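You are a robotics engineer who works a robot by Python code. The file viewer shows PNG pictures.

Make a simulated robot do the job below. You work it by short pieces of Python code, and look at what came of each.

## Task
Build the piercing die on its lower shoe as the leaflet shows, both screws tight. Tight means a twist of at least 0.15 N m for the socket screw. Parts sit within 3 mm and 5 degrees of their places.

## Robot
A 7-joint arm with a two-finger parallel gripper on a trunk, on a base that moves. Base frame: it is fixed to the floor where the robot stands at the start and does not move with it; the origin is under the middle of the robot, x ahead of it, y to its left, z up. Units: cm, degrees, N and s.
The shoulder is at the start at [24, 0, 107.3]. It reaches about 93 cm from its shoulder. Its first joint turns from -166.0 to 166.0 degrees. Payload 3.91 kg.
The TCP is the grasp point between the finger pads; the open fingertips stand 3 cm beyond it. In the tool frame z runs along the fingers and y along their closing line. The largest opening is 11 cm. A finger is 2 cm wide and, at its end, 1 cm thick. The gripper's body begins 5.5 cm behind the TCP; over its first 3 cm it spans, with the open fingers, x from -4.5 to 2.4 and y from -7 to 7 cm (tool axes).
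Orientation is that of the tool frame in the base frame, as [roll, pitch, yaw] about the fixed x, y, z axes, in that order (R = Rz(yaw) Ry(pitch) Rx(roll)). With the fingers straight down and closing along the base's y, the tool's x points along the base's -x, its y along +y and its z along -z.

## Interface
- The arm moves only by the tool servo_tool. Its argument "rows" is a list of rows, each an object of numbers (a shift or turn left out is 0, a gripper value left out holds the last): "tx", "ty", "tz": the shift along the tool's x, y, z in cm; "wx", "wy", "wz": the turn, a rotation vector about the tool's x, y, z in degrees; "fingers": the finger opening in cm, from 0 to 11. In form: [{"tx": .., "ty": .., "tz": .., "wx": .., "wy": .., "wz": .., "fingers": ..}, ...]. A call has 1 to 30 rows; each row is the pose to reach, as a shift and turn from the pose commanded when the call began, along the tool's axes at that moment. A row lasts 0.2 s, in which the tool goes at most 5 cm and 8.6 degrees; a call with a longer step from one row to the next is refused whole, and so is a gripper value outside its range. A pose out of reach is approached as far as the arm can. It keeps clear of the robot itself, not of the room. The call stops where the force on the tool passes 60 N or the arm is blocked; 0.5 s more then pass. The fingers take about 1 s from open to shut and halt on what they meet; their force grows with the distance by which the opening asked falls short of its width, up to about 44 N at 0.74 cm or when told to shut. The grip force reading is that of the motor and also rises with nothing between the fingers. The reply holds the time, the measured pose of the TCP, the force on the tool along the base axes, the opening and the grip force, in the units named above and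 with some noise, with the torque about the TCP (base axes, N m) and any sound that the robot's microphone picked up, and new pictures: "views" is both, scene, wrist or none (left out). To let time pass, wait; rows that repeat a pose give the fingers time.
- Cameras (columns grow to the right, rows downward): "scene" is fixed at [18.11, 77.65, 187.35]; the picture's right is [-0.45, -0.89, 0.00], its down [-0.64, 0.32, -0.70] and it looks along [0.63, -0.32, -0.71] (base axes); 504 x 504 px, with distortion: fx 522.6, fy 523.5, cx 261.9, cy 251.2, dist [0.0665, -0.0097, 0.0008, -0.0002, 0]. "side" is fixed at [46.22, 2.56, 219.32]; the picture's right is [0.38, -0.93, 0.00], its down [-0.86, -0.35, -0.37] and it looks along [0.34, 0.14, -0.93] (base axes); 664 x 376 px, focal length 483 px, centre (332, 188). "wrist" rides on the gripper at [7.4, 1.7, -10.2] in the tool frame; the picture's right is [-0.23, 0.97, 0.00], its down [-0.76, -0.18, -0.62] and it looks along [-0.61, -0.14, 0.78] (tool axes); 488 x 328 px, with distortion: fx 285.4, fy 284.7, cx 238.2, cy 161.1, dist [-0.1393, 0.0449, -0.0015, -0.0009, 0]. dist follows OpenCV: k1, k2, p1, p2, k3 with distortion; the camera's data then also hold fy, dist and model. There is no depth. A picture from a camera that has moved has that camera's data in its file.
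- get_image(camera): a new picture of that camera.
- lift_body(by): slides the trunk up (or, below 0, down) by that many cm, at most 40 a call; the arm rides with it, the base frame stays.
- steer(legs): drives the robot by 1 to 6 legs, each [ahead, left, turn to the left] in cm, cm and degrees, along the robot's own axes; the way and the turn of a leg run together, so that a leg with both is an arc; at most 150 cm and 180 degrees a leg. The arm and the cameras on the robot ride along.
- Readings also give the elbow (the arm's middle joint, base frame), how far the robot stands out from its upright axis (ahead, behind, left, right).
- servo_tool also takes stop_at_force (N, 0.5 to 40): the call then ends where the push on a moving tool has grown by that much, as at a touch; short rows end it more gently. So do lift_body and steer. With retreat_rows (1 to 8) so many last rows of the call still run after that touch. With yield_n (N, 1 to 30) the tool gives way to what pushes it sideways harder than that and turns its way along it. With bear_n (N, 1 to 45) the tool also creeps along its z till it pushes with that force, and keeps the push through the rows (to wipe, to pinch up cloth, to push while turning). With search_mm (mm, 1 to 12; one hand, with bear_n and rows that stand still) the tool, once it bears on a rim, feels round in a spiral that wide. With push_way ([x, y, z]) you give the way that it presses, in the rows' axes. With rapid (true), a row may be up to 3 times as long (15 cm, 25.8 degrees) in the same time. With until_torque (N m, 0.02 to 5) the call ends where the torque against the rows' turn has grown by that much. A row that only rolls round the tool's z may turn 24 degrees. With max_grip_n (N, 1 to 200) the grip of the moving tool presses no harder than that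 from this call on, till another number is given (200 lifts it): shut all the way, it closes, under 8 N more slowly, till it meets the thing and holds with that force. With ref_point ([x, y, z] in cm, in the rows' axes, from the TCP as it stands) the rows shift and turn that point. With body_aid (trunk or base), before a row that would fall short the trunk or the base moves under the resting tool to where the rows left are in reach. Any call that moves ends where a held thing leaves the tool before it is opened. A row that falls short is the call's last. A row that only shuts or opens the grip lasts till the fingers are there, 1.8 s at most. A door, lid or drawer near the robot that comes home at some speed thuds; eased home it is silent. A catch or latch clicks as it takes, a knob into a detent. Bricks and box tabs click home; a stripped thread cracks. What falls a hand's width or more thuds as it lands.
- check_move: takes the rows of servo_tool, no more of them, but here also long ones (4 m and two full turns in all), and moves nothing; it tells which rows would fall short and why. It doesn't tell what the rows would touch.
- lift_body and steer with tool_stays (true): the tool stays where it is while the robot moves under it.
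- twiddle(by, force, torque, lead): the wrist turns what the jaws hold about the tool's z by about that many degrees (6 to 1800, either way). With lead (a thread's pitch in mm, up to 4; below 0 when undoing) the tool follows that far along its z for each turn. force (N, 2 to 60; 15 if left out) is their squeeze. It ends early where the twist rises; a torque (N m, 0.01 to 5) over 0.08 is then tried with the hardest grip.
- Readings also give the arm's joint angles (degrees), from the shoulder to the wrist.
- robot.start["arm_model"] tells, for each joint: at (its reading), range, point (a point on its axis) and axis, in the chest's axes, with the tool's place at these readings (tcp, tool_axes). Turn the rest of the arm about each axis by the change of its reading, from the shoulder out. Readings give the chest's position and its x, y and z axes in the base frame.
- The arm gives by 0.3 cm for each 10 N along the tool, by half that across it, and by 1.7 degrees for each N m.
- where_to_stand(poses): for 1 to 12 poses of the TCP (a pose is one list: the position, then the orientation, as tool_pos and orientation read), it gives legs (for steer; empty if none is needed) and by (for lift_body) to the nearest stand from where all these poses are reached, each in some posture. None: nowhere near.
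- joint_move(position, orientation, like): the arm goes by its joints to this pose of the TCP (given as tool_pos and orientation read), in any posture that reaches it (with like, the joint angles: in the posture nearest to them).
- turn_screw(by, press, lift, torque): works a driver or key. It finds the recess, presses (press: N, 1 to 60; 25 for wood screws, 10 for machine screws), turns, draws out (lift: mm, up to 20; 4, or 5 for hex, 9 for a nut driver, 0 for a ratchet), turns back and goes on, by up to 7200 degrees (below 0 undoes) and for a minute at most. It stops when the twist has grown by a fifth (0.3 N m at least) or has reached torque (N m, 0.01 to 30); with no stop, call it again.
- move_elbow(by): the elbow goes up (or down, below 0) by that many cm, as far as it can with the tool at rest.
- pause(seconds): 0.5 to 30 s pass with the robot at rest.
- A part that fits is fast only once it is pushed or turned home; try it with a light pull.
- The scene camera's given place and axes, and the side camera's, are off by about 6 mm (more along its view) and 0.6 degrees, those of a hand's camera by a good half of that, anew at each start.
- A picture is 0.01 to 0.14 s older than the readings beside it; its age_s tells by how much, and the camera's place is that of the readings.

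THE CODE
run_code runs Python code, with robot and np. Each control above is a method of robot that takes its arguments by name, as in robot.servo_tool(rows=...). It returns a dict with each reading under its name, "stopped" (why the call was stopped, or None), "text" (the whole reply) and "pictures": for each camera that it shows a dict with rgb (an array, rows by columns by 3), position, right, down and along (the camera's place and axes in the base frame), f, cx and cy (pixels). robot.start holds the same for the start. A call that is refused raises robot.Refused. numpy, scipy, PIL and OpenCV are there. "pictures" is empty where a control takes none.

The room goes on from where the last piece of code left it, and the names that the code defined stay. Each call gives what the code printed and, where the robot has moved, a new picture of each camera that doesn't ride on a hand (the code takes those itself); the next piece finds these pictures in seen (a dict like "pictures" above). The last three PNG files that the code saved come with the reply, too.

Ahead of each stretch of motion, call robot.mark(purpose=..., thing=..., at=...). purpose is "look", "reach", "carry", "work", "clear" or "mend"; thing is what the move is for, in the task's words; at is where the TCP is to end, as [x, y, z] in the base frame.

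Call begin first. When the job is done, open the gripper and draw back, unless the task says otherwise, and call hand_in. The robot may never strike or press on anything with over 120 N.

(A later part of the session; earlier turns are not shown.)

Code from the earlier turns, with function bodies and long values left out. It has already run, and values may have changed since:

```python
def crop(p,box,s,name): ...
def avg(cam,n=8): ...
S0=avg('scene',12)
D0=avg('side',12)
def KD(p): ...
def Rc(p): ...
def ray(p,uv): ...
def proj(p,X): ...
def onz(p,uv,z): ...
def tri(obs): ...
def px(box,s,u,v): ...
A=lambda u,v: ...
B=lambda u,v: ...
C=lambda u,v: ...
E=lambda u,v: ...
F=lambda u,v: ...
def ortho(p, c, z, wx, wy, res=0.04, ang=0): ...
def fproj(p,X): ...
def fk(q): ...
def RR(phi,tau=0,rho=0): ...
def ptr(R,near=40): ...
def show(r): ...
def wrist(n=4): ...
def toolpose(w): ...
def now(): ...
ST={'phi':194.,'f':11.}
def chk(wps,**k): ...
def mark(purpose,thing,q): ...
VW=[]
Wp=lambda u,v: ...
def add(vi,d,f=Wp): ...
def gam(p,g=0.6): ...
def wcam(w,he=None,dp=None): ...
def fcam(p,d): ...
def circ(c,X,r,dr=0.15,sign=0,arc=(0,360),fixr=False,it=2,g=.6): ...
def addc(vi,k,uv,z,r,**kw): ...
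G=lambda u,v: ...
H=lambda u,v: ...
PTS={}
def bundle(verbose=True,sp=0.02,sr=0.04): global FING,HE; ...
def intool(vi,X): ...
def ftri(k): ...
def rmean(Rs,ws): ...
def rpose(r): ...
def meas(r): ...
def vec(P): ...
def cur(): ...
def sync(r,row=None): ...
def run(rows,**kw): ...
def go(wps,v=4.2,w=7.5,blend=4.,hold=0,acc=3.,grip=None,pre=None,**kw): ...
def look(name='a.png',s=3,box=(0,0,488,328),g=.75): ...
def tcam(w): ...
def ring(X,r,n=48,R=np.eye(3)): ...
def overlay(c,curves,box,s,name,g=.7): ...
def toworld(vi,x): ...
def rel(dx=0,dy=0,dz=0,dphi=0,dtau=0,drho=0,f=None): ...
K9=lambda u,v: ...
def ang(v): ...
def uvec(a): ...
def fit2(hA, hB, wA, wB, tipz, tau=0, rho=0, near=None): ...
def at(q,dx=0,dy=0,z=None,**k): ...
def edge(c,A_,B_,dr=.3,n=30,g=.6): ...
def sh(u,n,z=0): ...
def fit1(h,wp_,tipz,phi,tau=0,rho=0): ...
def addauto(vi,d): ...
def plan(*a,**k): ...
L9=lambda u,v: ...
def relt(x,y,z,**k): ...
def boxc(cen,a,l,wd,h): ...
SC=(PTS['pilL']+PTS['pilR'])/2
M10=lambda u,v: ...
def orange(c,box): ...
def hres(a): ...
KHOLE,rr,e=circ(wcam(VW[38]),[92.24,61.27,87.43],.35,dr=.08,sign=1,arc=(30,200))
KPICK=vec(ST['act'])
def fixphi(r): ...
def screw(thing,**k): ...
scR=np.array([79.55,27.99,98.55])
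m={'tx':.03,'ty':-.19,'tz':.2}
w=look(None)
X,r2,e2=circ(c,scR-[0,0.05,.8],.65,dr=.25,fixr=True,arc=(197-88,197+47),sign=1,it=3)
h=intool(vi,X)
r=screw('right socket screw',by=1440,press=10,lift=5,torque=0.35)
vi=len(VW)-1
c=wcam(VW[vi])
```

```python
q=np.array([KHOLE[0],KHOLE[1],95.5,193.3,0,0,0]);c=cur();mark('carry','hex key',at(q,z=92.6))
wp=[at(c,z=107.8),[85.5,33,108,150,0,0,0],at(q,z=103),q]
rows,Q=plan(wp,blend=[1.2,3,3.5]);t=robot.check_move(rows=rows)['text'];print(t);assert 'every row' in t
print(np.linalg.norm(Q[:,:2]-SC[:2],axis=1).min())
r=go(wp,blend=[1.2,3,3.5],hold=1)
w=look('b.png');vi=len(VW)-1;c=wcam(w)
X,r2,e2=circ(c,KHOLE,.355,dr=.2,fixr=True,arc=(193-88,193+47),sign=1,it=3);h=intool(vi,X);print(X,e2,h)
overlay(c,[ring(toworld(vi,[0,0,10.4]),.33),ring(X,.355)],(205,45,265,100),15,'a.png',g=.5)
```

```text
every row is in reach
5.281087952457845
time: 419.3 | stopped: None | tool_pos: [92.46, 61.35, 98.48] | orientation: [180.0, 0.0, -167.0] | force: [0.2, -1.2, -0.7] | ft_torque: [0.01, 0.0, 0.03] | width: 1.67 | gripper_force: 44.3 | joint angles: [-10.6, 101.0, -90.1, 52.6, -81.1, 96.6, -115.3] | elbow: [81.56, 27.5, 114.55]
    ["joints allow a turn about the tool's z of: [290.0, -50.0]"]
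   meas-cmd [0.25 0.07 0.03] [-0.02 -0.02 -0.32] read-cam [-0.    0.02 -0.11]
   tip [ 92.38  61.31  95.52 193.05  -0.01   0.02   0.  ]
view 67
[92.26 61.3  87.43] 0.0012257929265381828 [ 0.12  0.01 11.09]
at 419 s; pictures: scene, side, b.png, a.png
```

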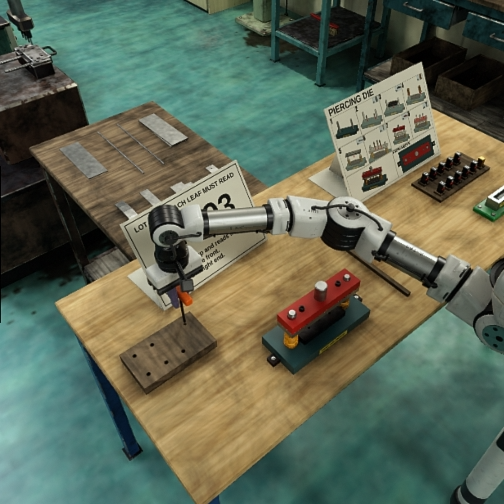

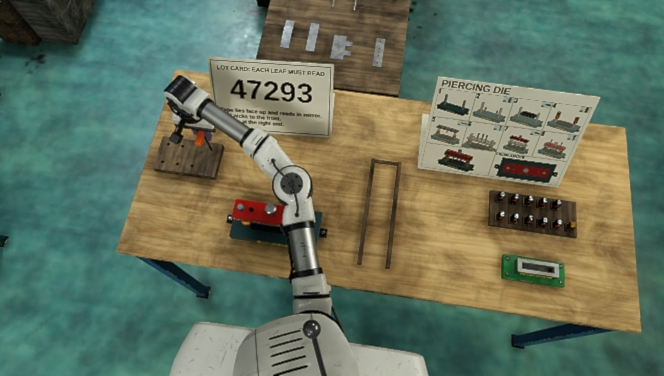

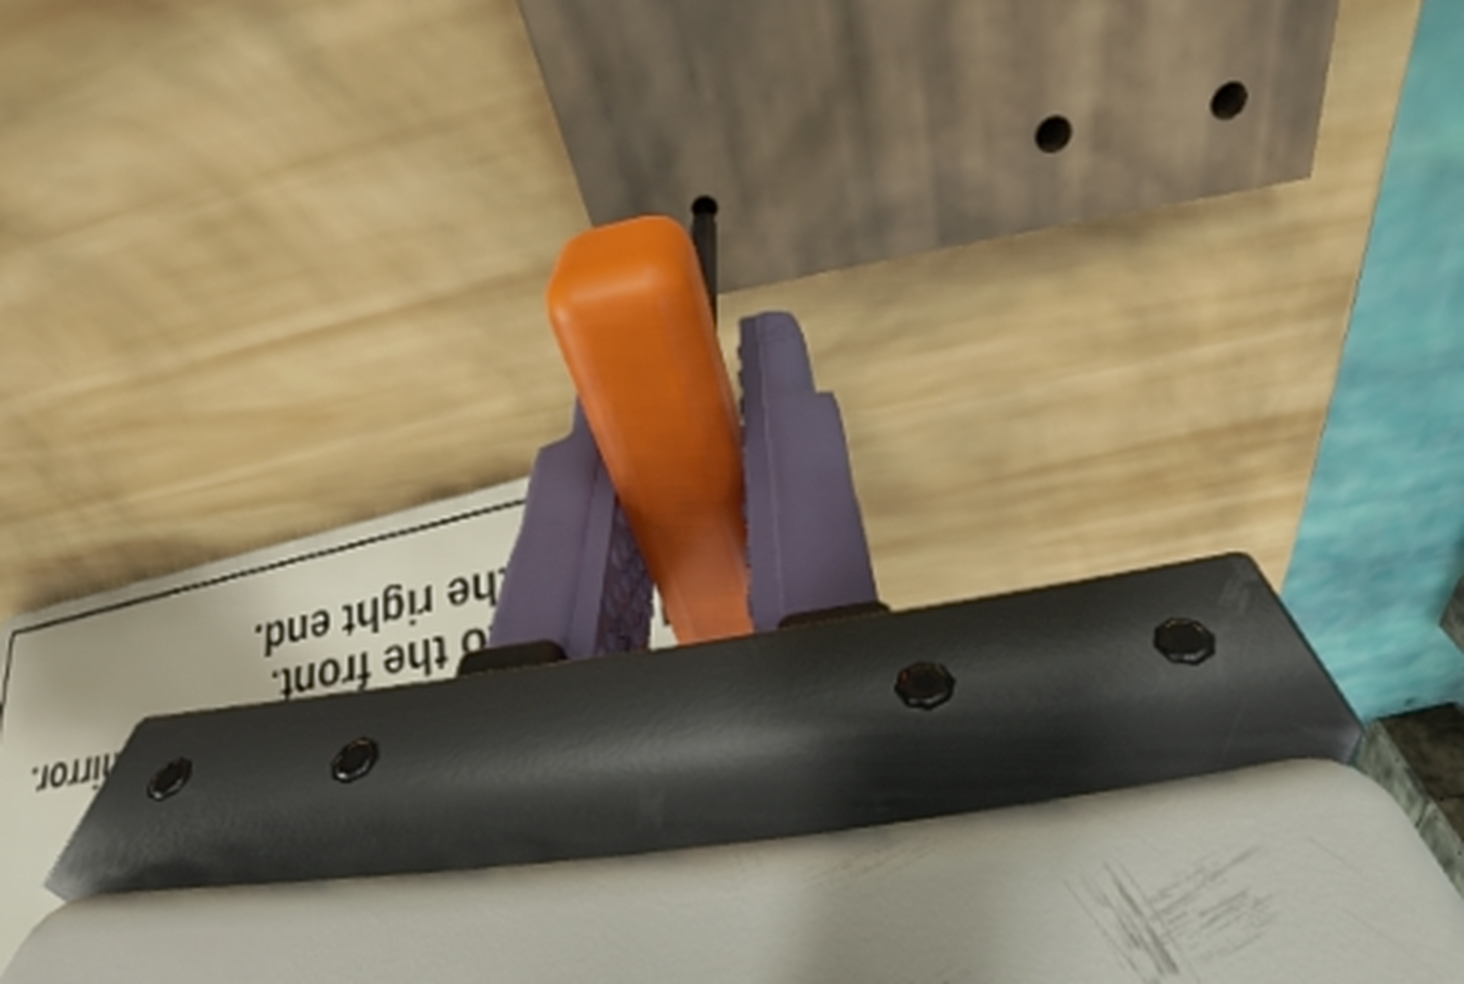

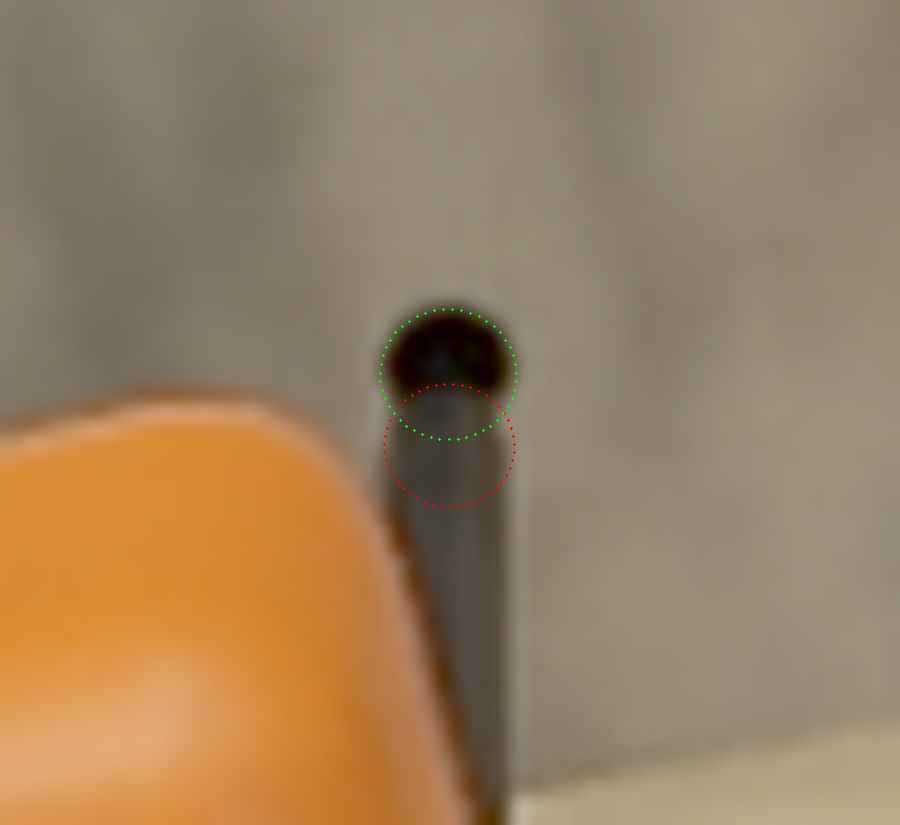

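```python
r=go([relt(.12,.035,.15),relt(.12,.035,1),relt(.12,.03,3.1)],v=.3,blend=.1,acc=1.5,stop_at_force=6)
w=look('b.png');vi=len(VW)-1;print(KPICK)
crop(gam(w,.6),(195,55,285,145),10,'a.png')
```

```text
time: 421.0 | stopped: stopped in row 6: the force on the tool changed by as much as was asked; the commanded pose now lies on the row's line, as far along as the tool got | tool_pos: [92.28, 61.34, 97.68] | orientation: [180.0, 0.0, -166.9] | force: [-0.3, 0.0, 0.8] | ft_torque: [-0.04, 0.02, 0.02] | width: 1.67 | gripper_force: 44.3 | joint angles: [-10.0, 100.4, -90.3, 53.8, -81.3, 96.0, -114.7] | elbow: [81.68, 26.74, 114.27]
    ["joints allow a turn about the tool's z of: [290.0, -50.0]", "stopped in row 6: the force on the tool changed by as much as was asked; the commanded pose now lies on the row's line, as far along as the tool got"]
   tip [ 92.23  61.25  94.79 193.06   0.02   0.05   0.  ]
view 68
[ 92.28  61.31  92.61 193.26  -0.11  -0.15   0.  ]
at 421 s; pictures: scene, side, b.png, a.png
```

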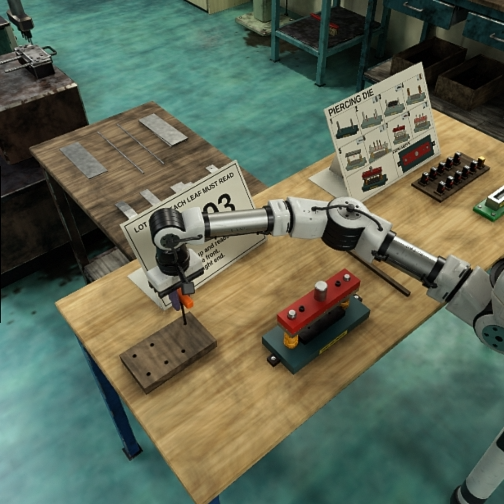

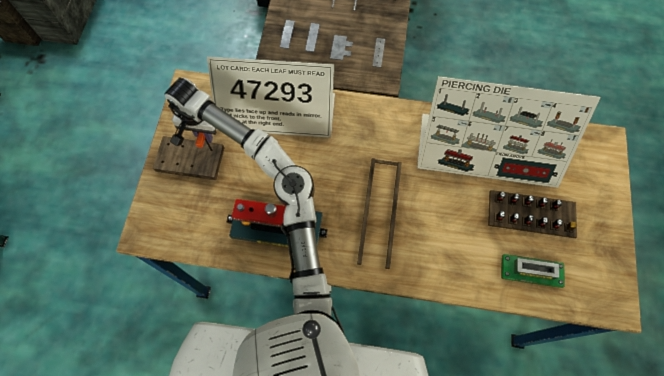

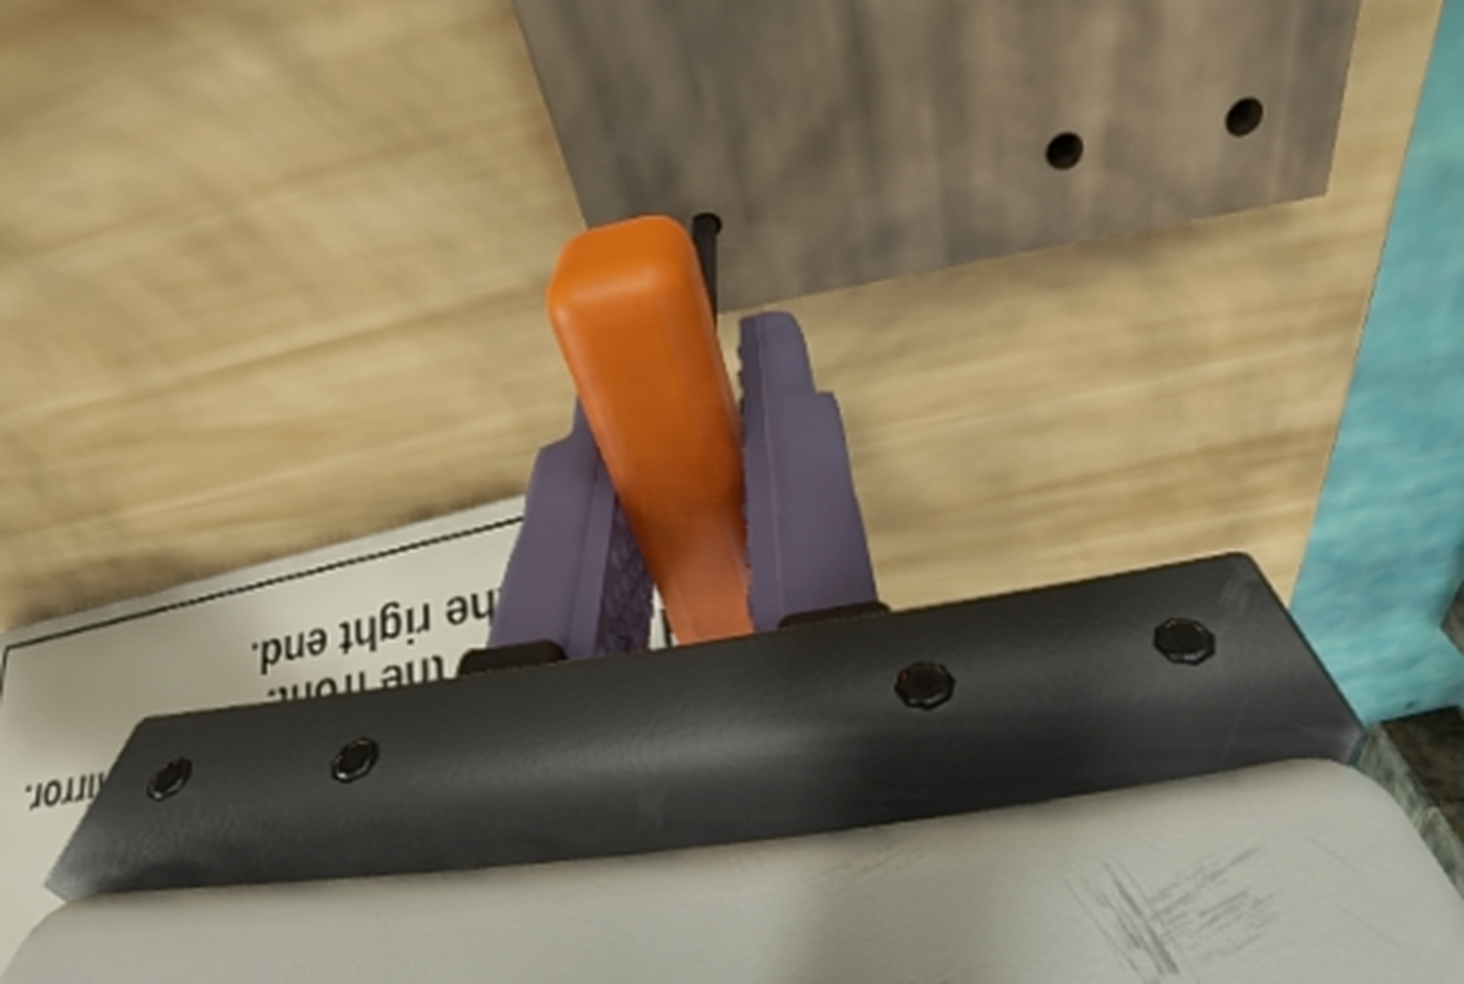

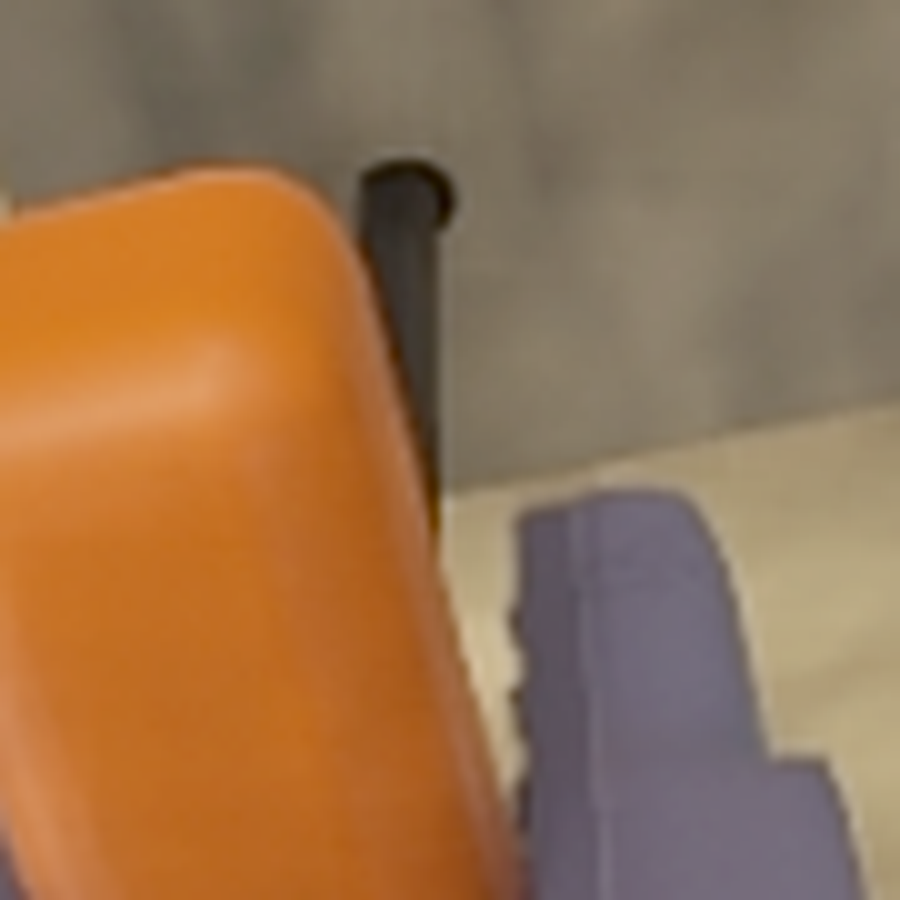

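```python
c=wcam(VW[68]);X,r2,e2=circ(c,KHOLE,.355,dr=.15,fixr=True,arc=(193-120,193+20),sign=1,it=3);h=intool(68,X);print(X,e2,h)
r=go([relt(0,.1,-.08),relt(0,.1,.4),relt(0,.08,2.4)],v=.22,blend=.02,acc=2.5,stop_at_force=6)
w=look('b.png');vi=len(VW)-1
crop(gam(w,.6),(195,55,285,145),10,'a.png')
```

```text
[92.25 61.3  87.43] 0.007069048446522008 [-0.04  0.05 10.36]
time: 422.5 | stopped: stopped in row 5: the force on the tool changed by as much as was asked; the commanded pose now lies on the row's line, as far along as the tool got | tool_pos: [92.28, 61.43, 97.7] | orientation: [180.0, 0.0, -166.9] | force: [0.8, 0.5, 0.8] | ft_torque: [0.05, 0.05, -0.03] | width: 1.67 | gripper_force: 43.7 | joint angles: [-10.1, 100.4, -90.3, 53.7, -81.3, 95.9, -114.7] | elbow: [81.33, 27.01, 114.0]
    ["joints allow a turn about the tool's z of: [290.0, -50.0]", "stopped in row 5: the force on the tool changed by as much as was asked; the commanded pose now lies on the row's line, as far along as the tool got"]
   tip [ 92.22  61.32  94.79 193.05   0.03   0.01   0.  ]
view 69
at 423 s; pictures: scene, side, b.png, a.png
```

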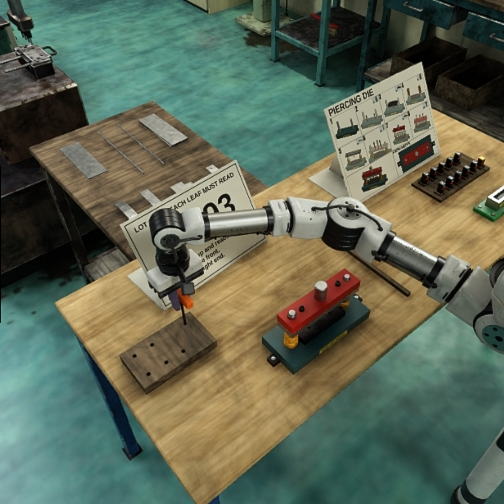

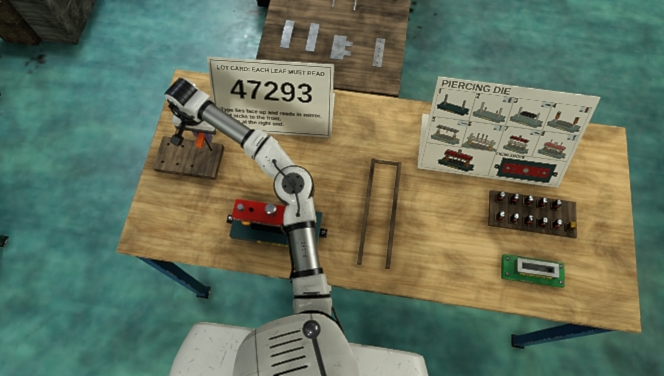

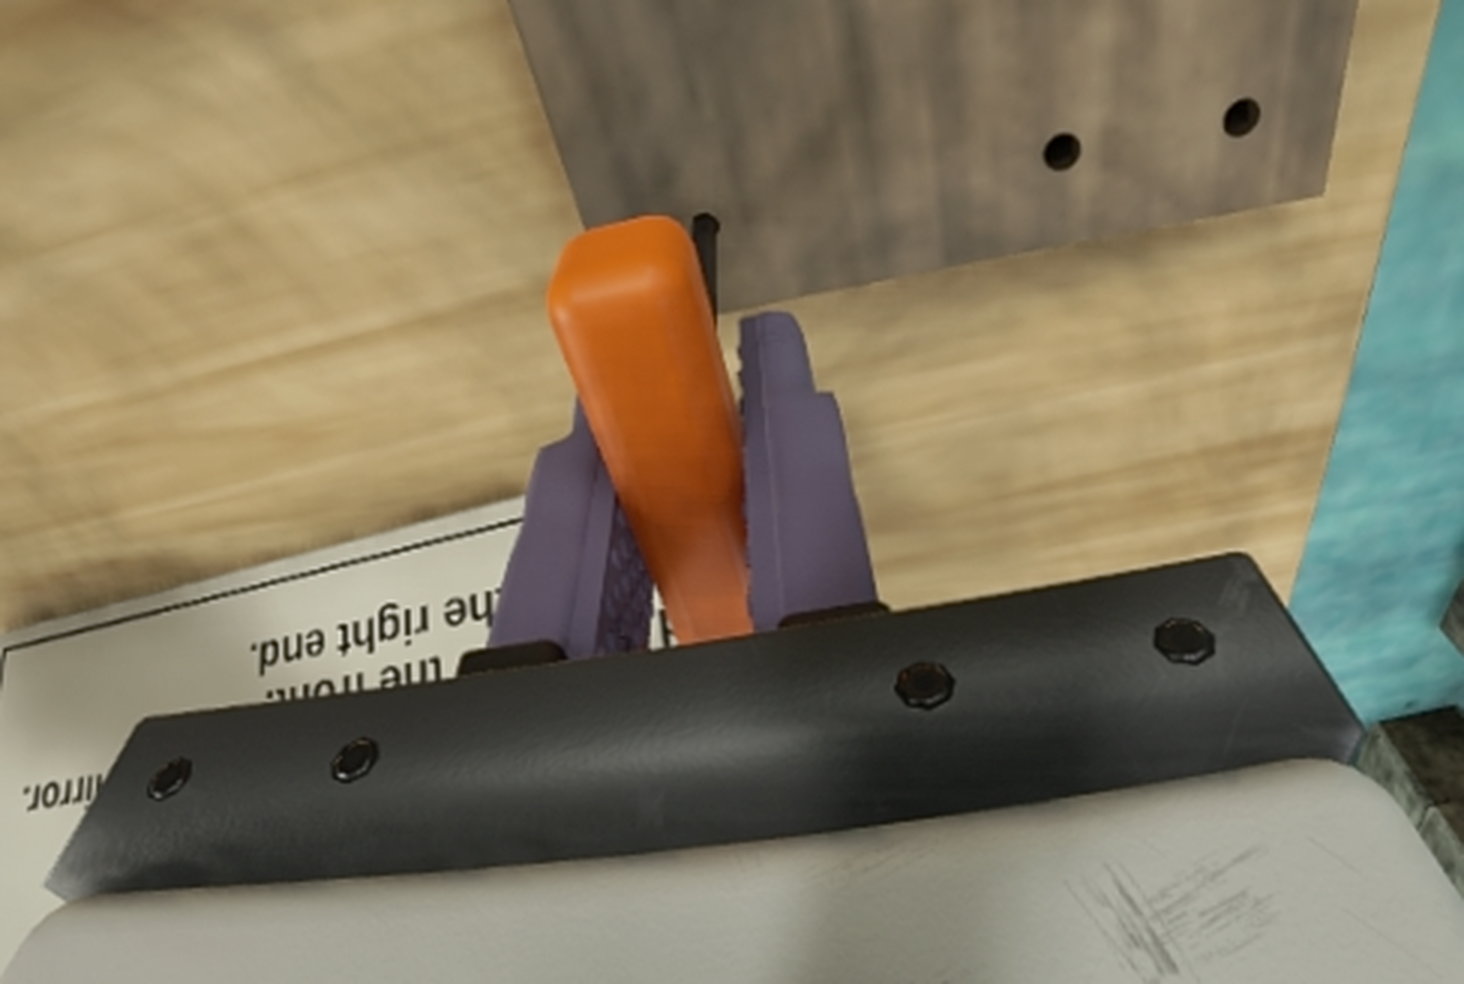

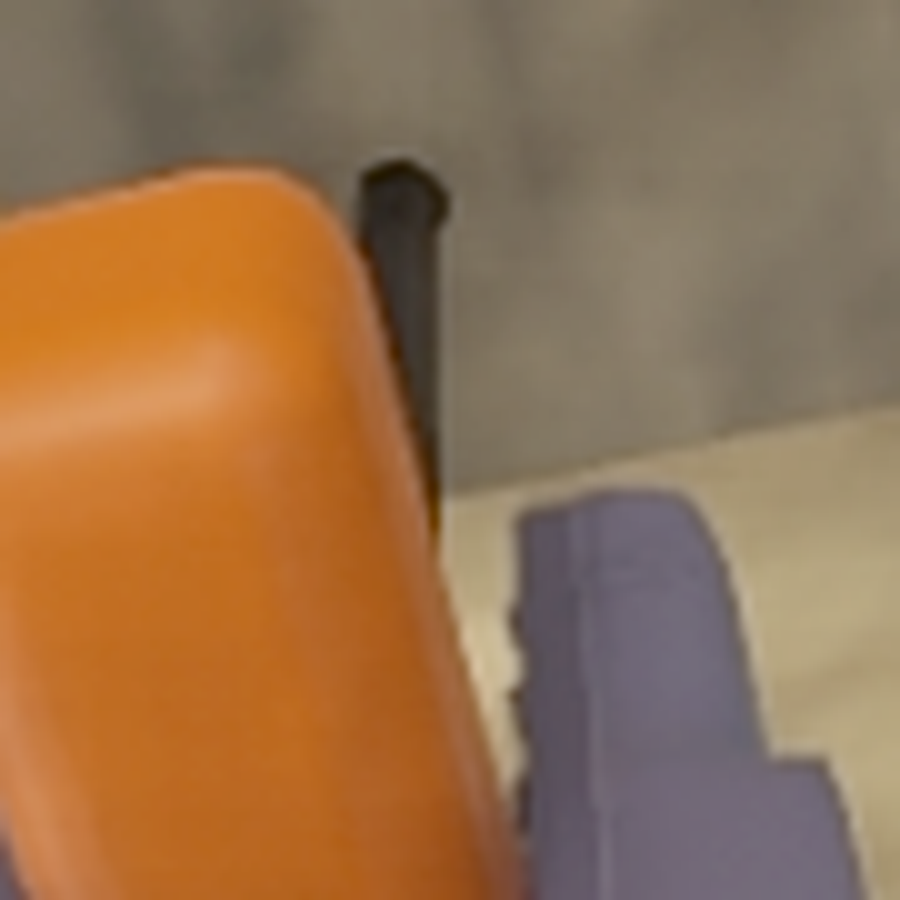

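```python
mark('carry','hex key',at(cur(),z=92.6))
r=run([{'tz':0}]*3,bear_n=8,search_mm=2)
w=look('b.png');vi=len(VW)-1
crop(gam(w,.6),(195,55,285,145),10,'a.png')
```

```text
time: 440.9 | stopped: None | tool_pos: [92.33, 61.38, 95.47] | orientation: [179.8, -0.4, -167.9] | force: [-0.4, 0.2, 8.9] | ft_torque: [0.04, 0.19, 0.02] | width: 1.66 | gripper_force: 43.8 | joint angles: [-9.7, 98.7, -91.1, 54.4, -81.8, 94.2, -113.7] | elbow: [81.69, 27.0, 112.62]
    ['mean force: [0.17, -0.05, 6.62]', "joints allow a turn about the tool's z of: [290.0, -50.0]", 'the tool went since the first touch: [0.16, -0.02, 0.0]']
   tip [ 92.29  61.29  92.56 192.13   0.37  -0.21   0.  ]
view 70
at 441 s; pictures: scene, side, b.png, a.png
```

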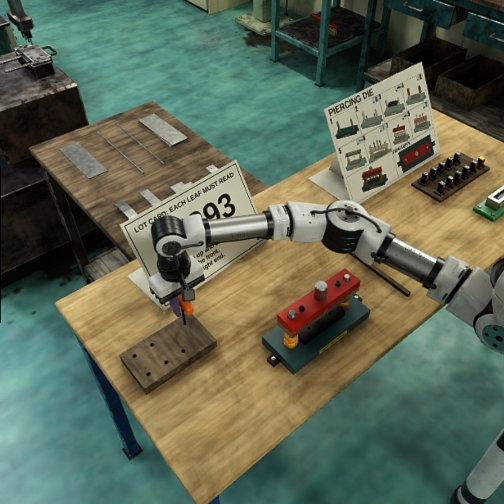

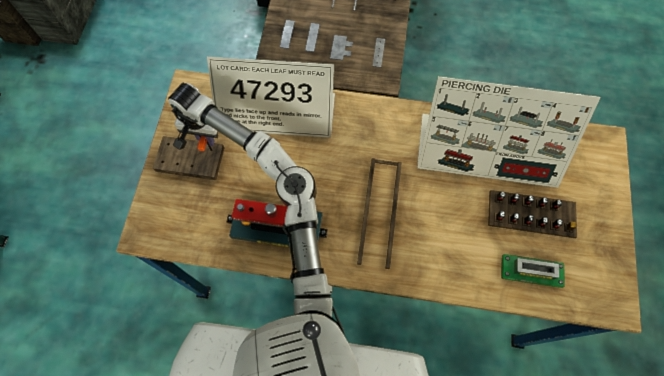

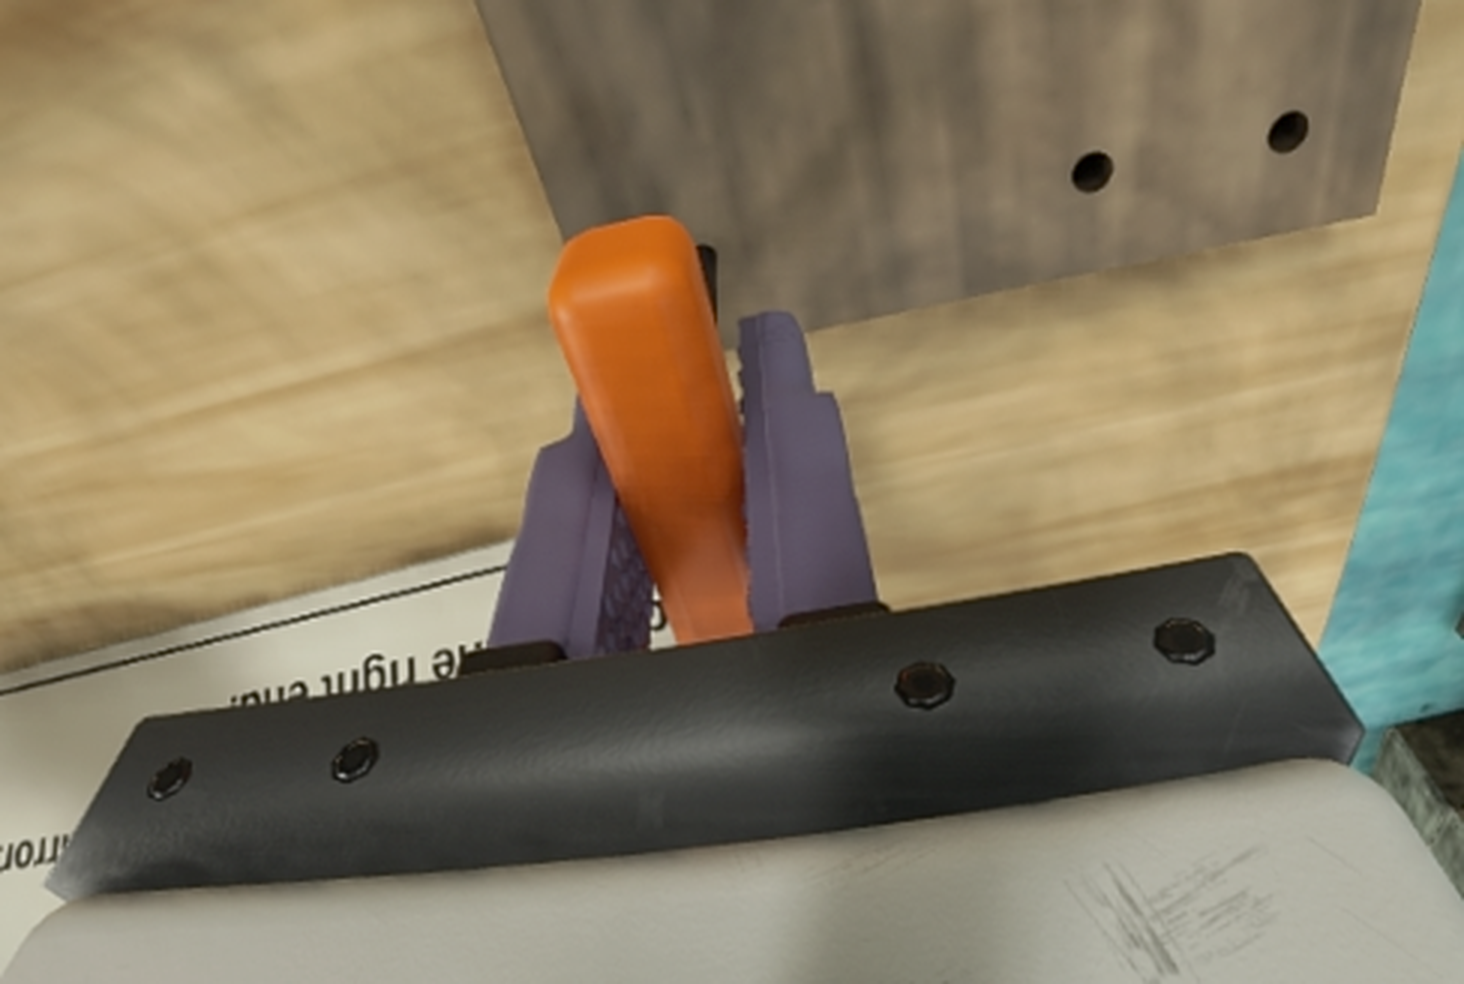

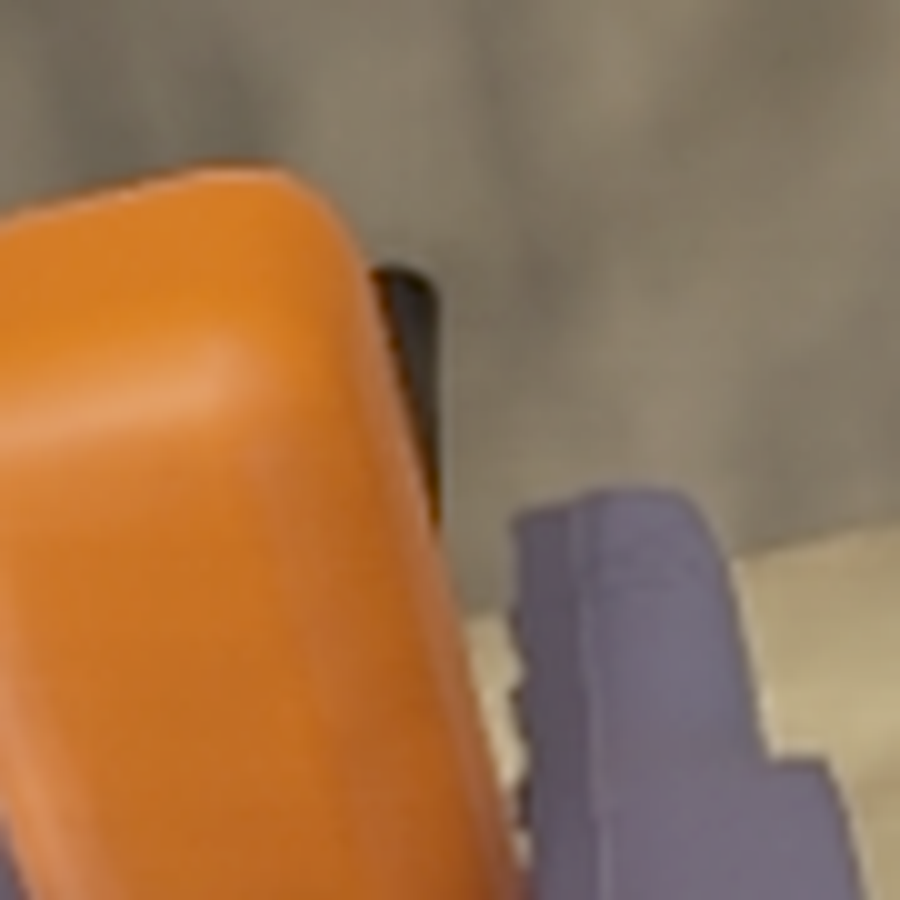

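```python
c=cur();print(c)
mark('clear','hex key',at(c,-8,0,110))
r=go([at(c,z=104,f=4),at(c,-8,0,110,f=6)],pre=4,blend=3)
print(r['text'] if isinstance(r,dict) else r)
```

```text
[ 92.29  61.29  92.56 192.13   0.37  -0.21   0.  ]
time: 444.1 | stopped: None | tool_pos: [84.39, 61.37, 112.39] | orientation: [179.8, 0.1, -167.1] | force: [0.5, -0.1, -0.5] | ft_torque: [0.02, -0.03, 0.0] | width: 6.11 | gripper_force: 0.0 | joint angles: [-12.6, 112.2, -83.9, 56.1, -74.3, 106.9, -106.7] | elbow: [78.99, 27.49, 121.46]
    ["joints allow a turn about the tool's z of: [280.0, -60.0]"]
   meas-cmd [ 0.07  0.   -0.61] [ 0.03 -0.53  0.9 ] read-cam [ 0.02  0.18 -0.01]
   tip [ 84.36  61.29 109.61 192.85  -0.05  -0.14   6.  ]
time: 444.1
tool_pos: [84.39, 61.37, 112.39]
orientation: [179.8, 0.1, -167.1]
force: [0.5, -0.1, -0.5]
ft_torque: [0.02, -0.03, 0.0]
width: 6.11
gripper_force: 0.0
joint angles: [-12.6, 112.2, -83.9, 56.1, -74.3, 106.9, -106.7]
elbow: [78.99, 27.49, 121.46]
joints allow a turn about the tool's z of: [280.0, -60.0]
trunk travel left (down, up): [-59.0, 9.3]
robot x, y, heading: [27.31, 3.52, 14.1]
stands out: [73.8, 34.0, 47.9, 34.0]
chest position: [41.03, 7.01, 107.45]
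chest axes: [[0.9702, 0.2422, 0.0], [-0.2422, 0.9702, 0.0], [0.0, 0.0, 1.0]]
at 444 s; pictures: scene, side
```

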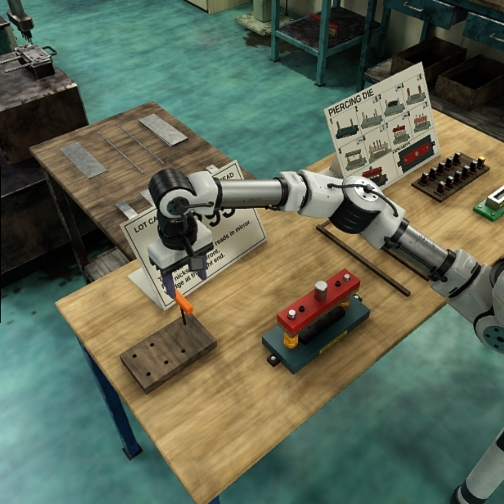

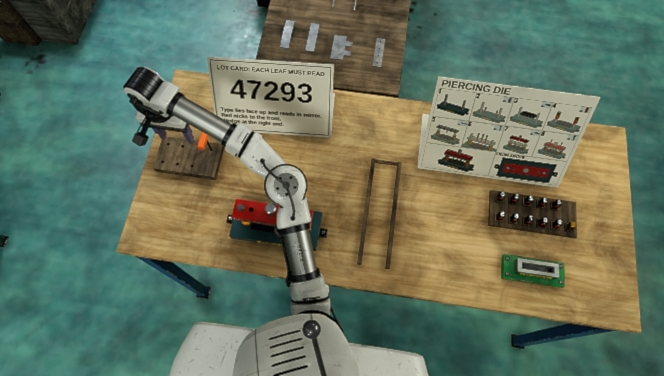

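```python
from PIL import Image
p=avg('scene')
crop(p,(100,230,400,410),4,'a.png')
crop(S0,(100,230,400,410),4,'b.png')
d=robot.get_image(camera='side')['pictures']['side']
im=np.vstack([np.asarray(D0['rgb']).astype(np.uint8),np.asarray(d['rgb']).astype(np.uint8)])
Image.fromarray(im).resize((im.shape[1]*2,im.shape[0]*2),Image.LANCZOS).save('c.png')
```

```text
at 444 s; pictures: a.png, b.png, c.png
```

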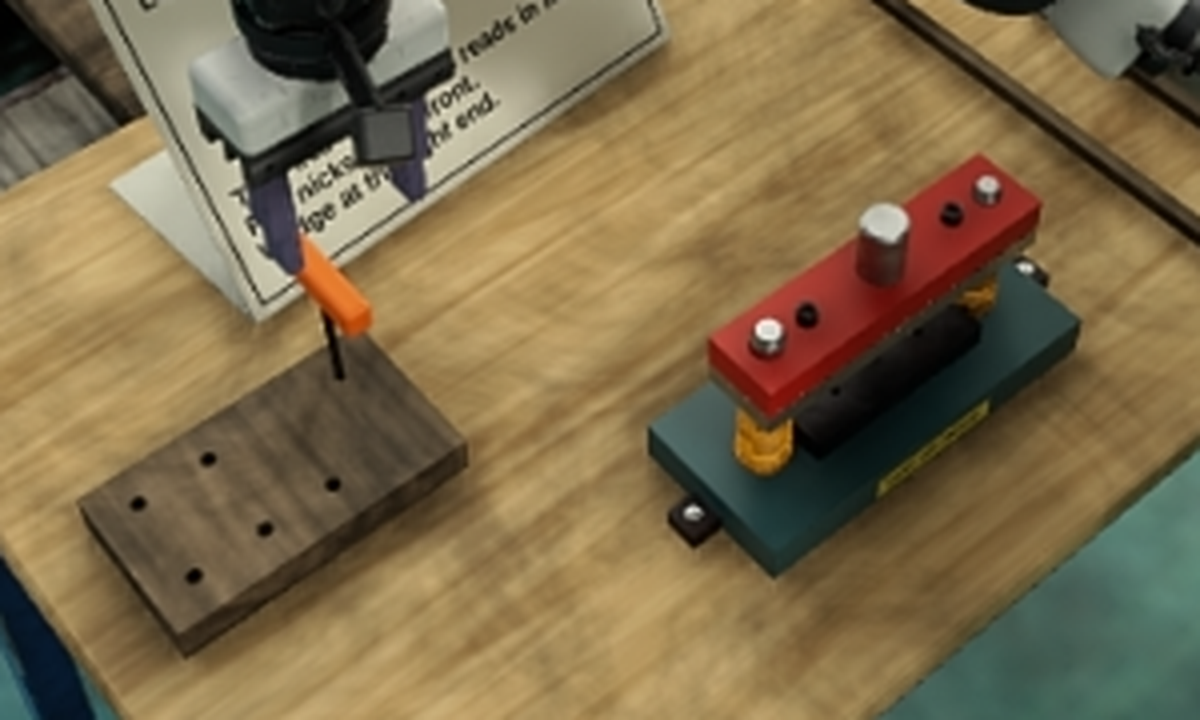

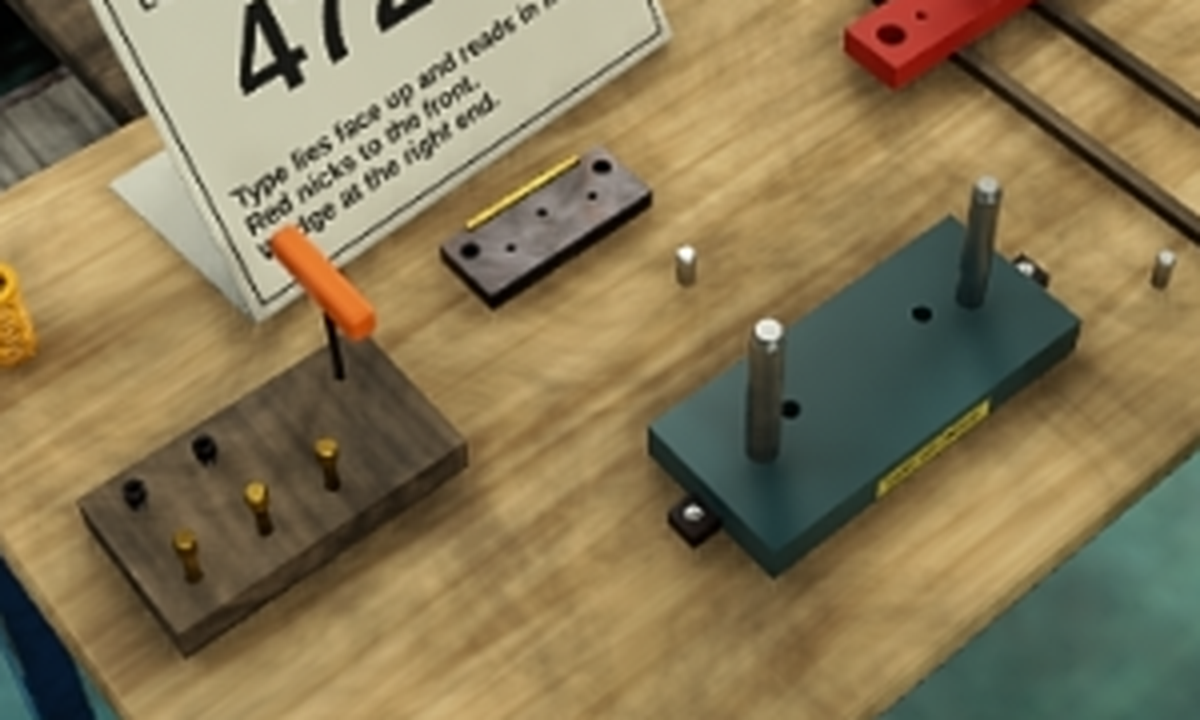

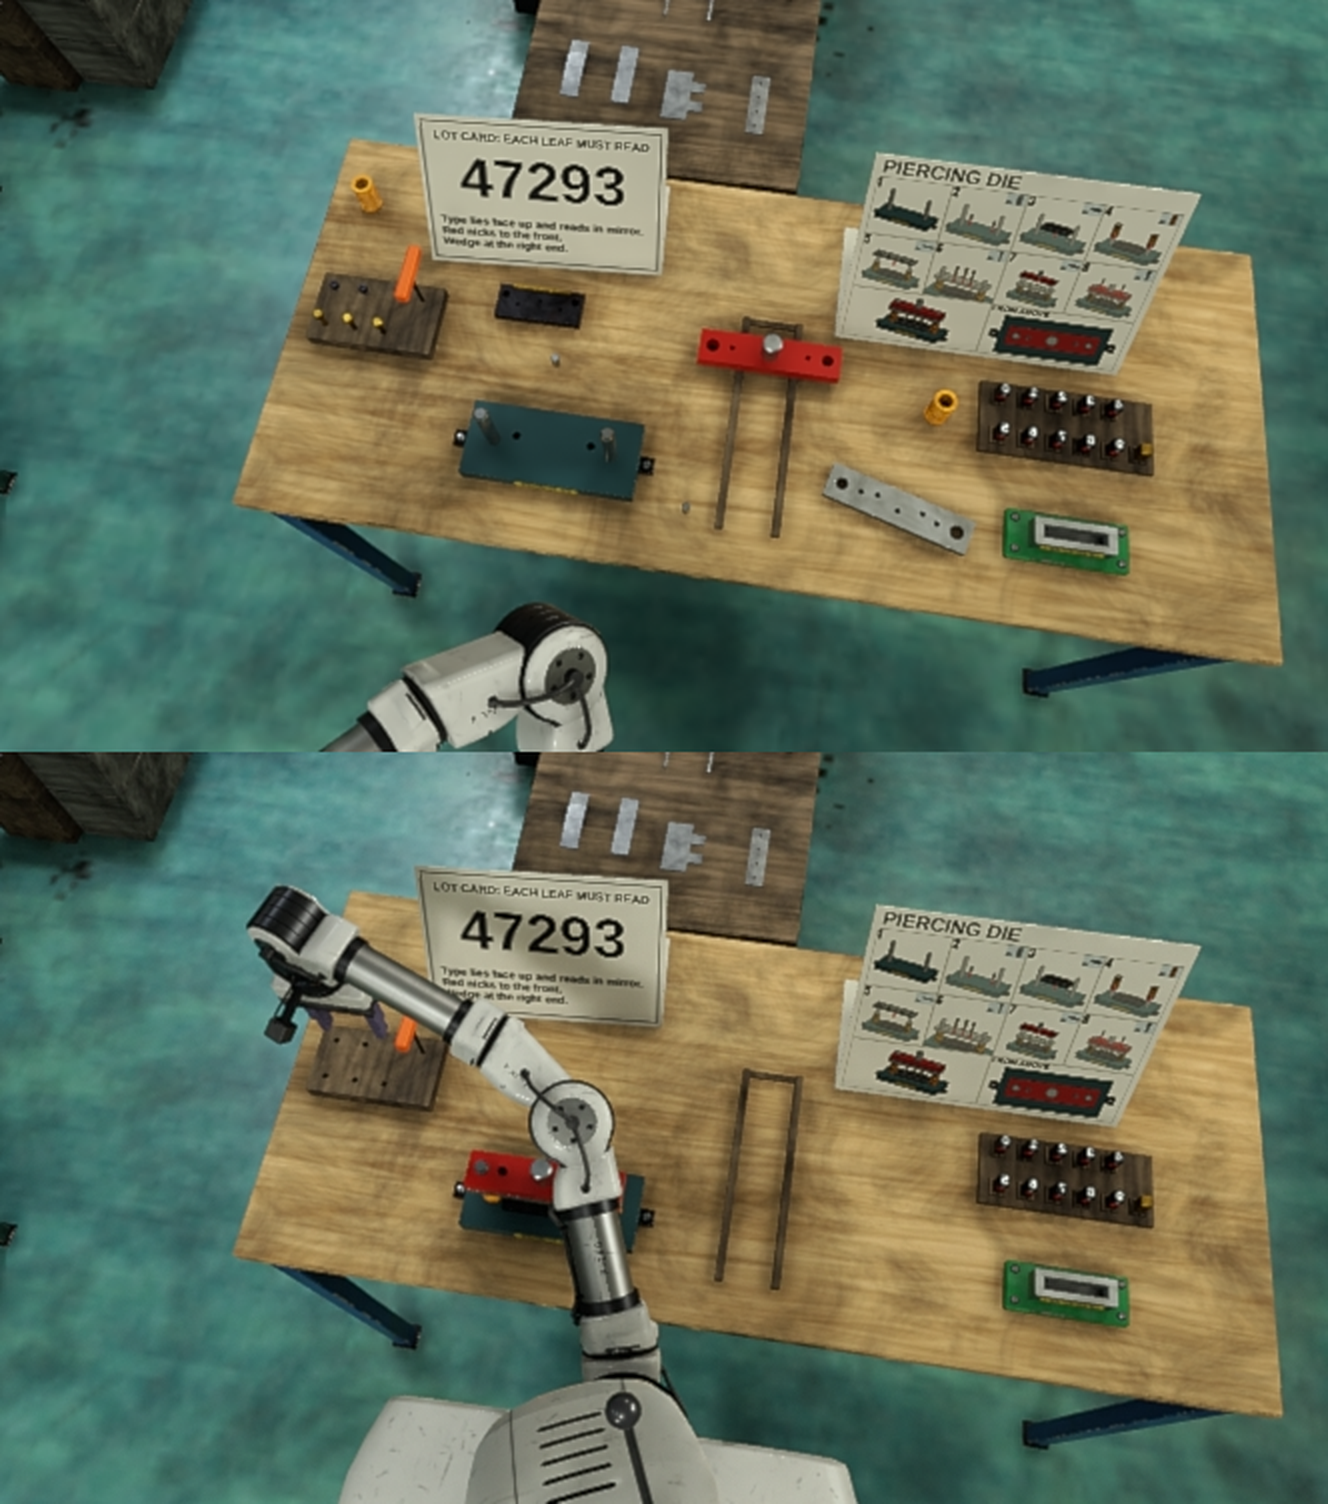

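Request:
hand_in()

```text
Handed in.
```

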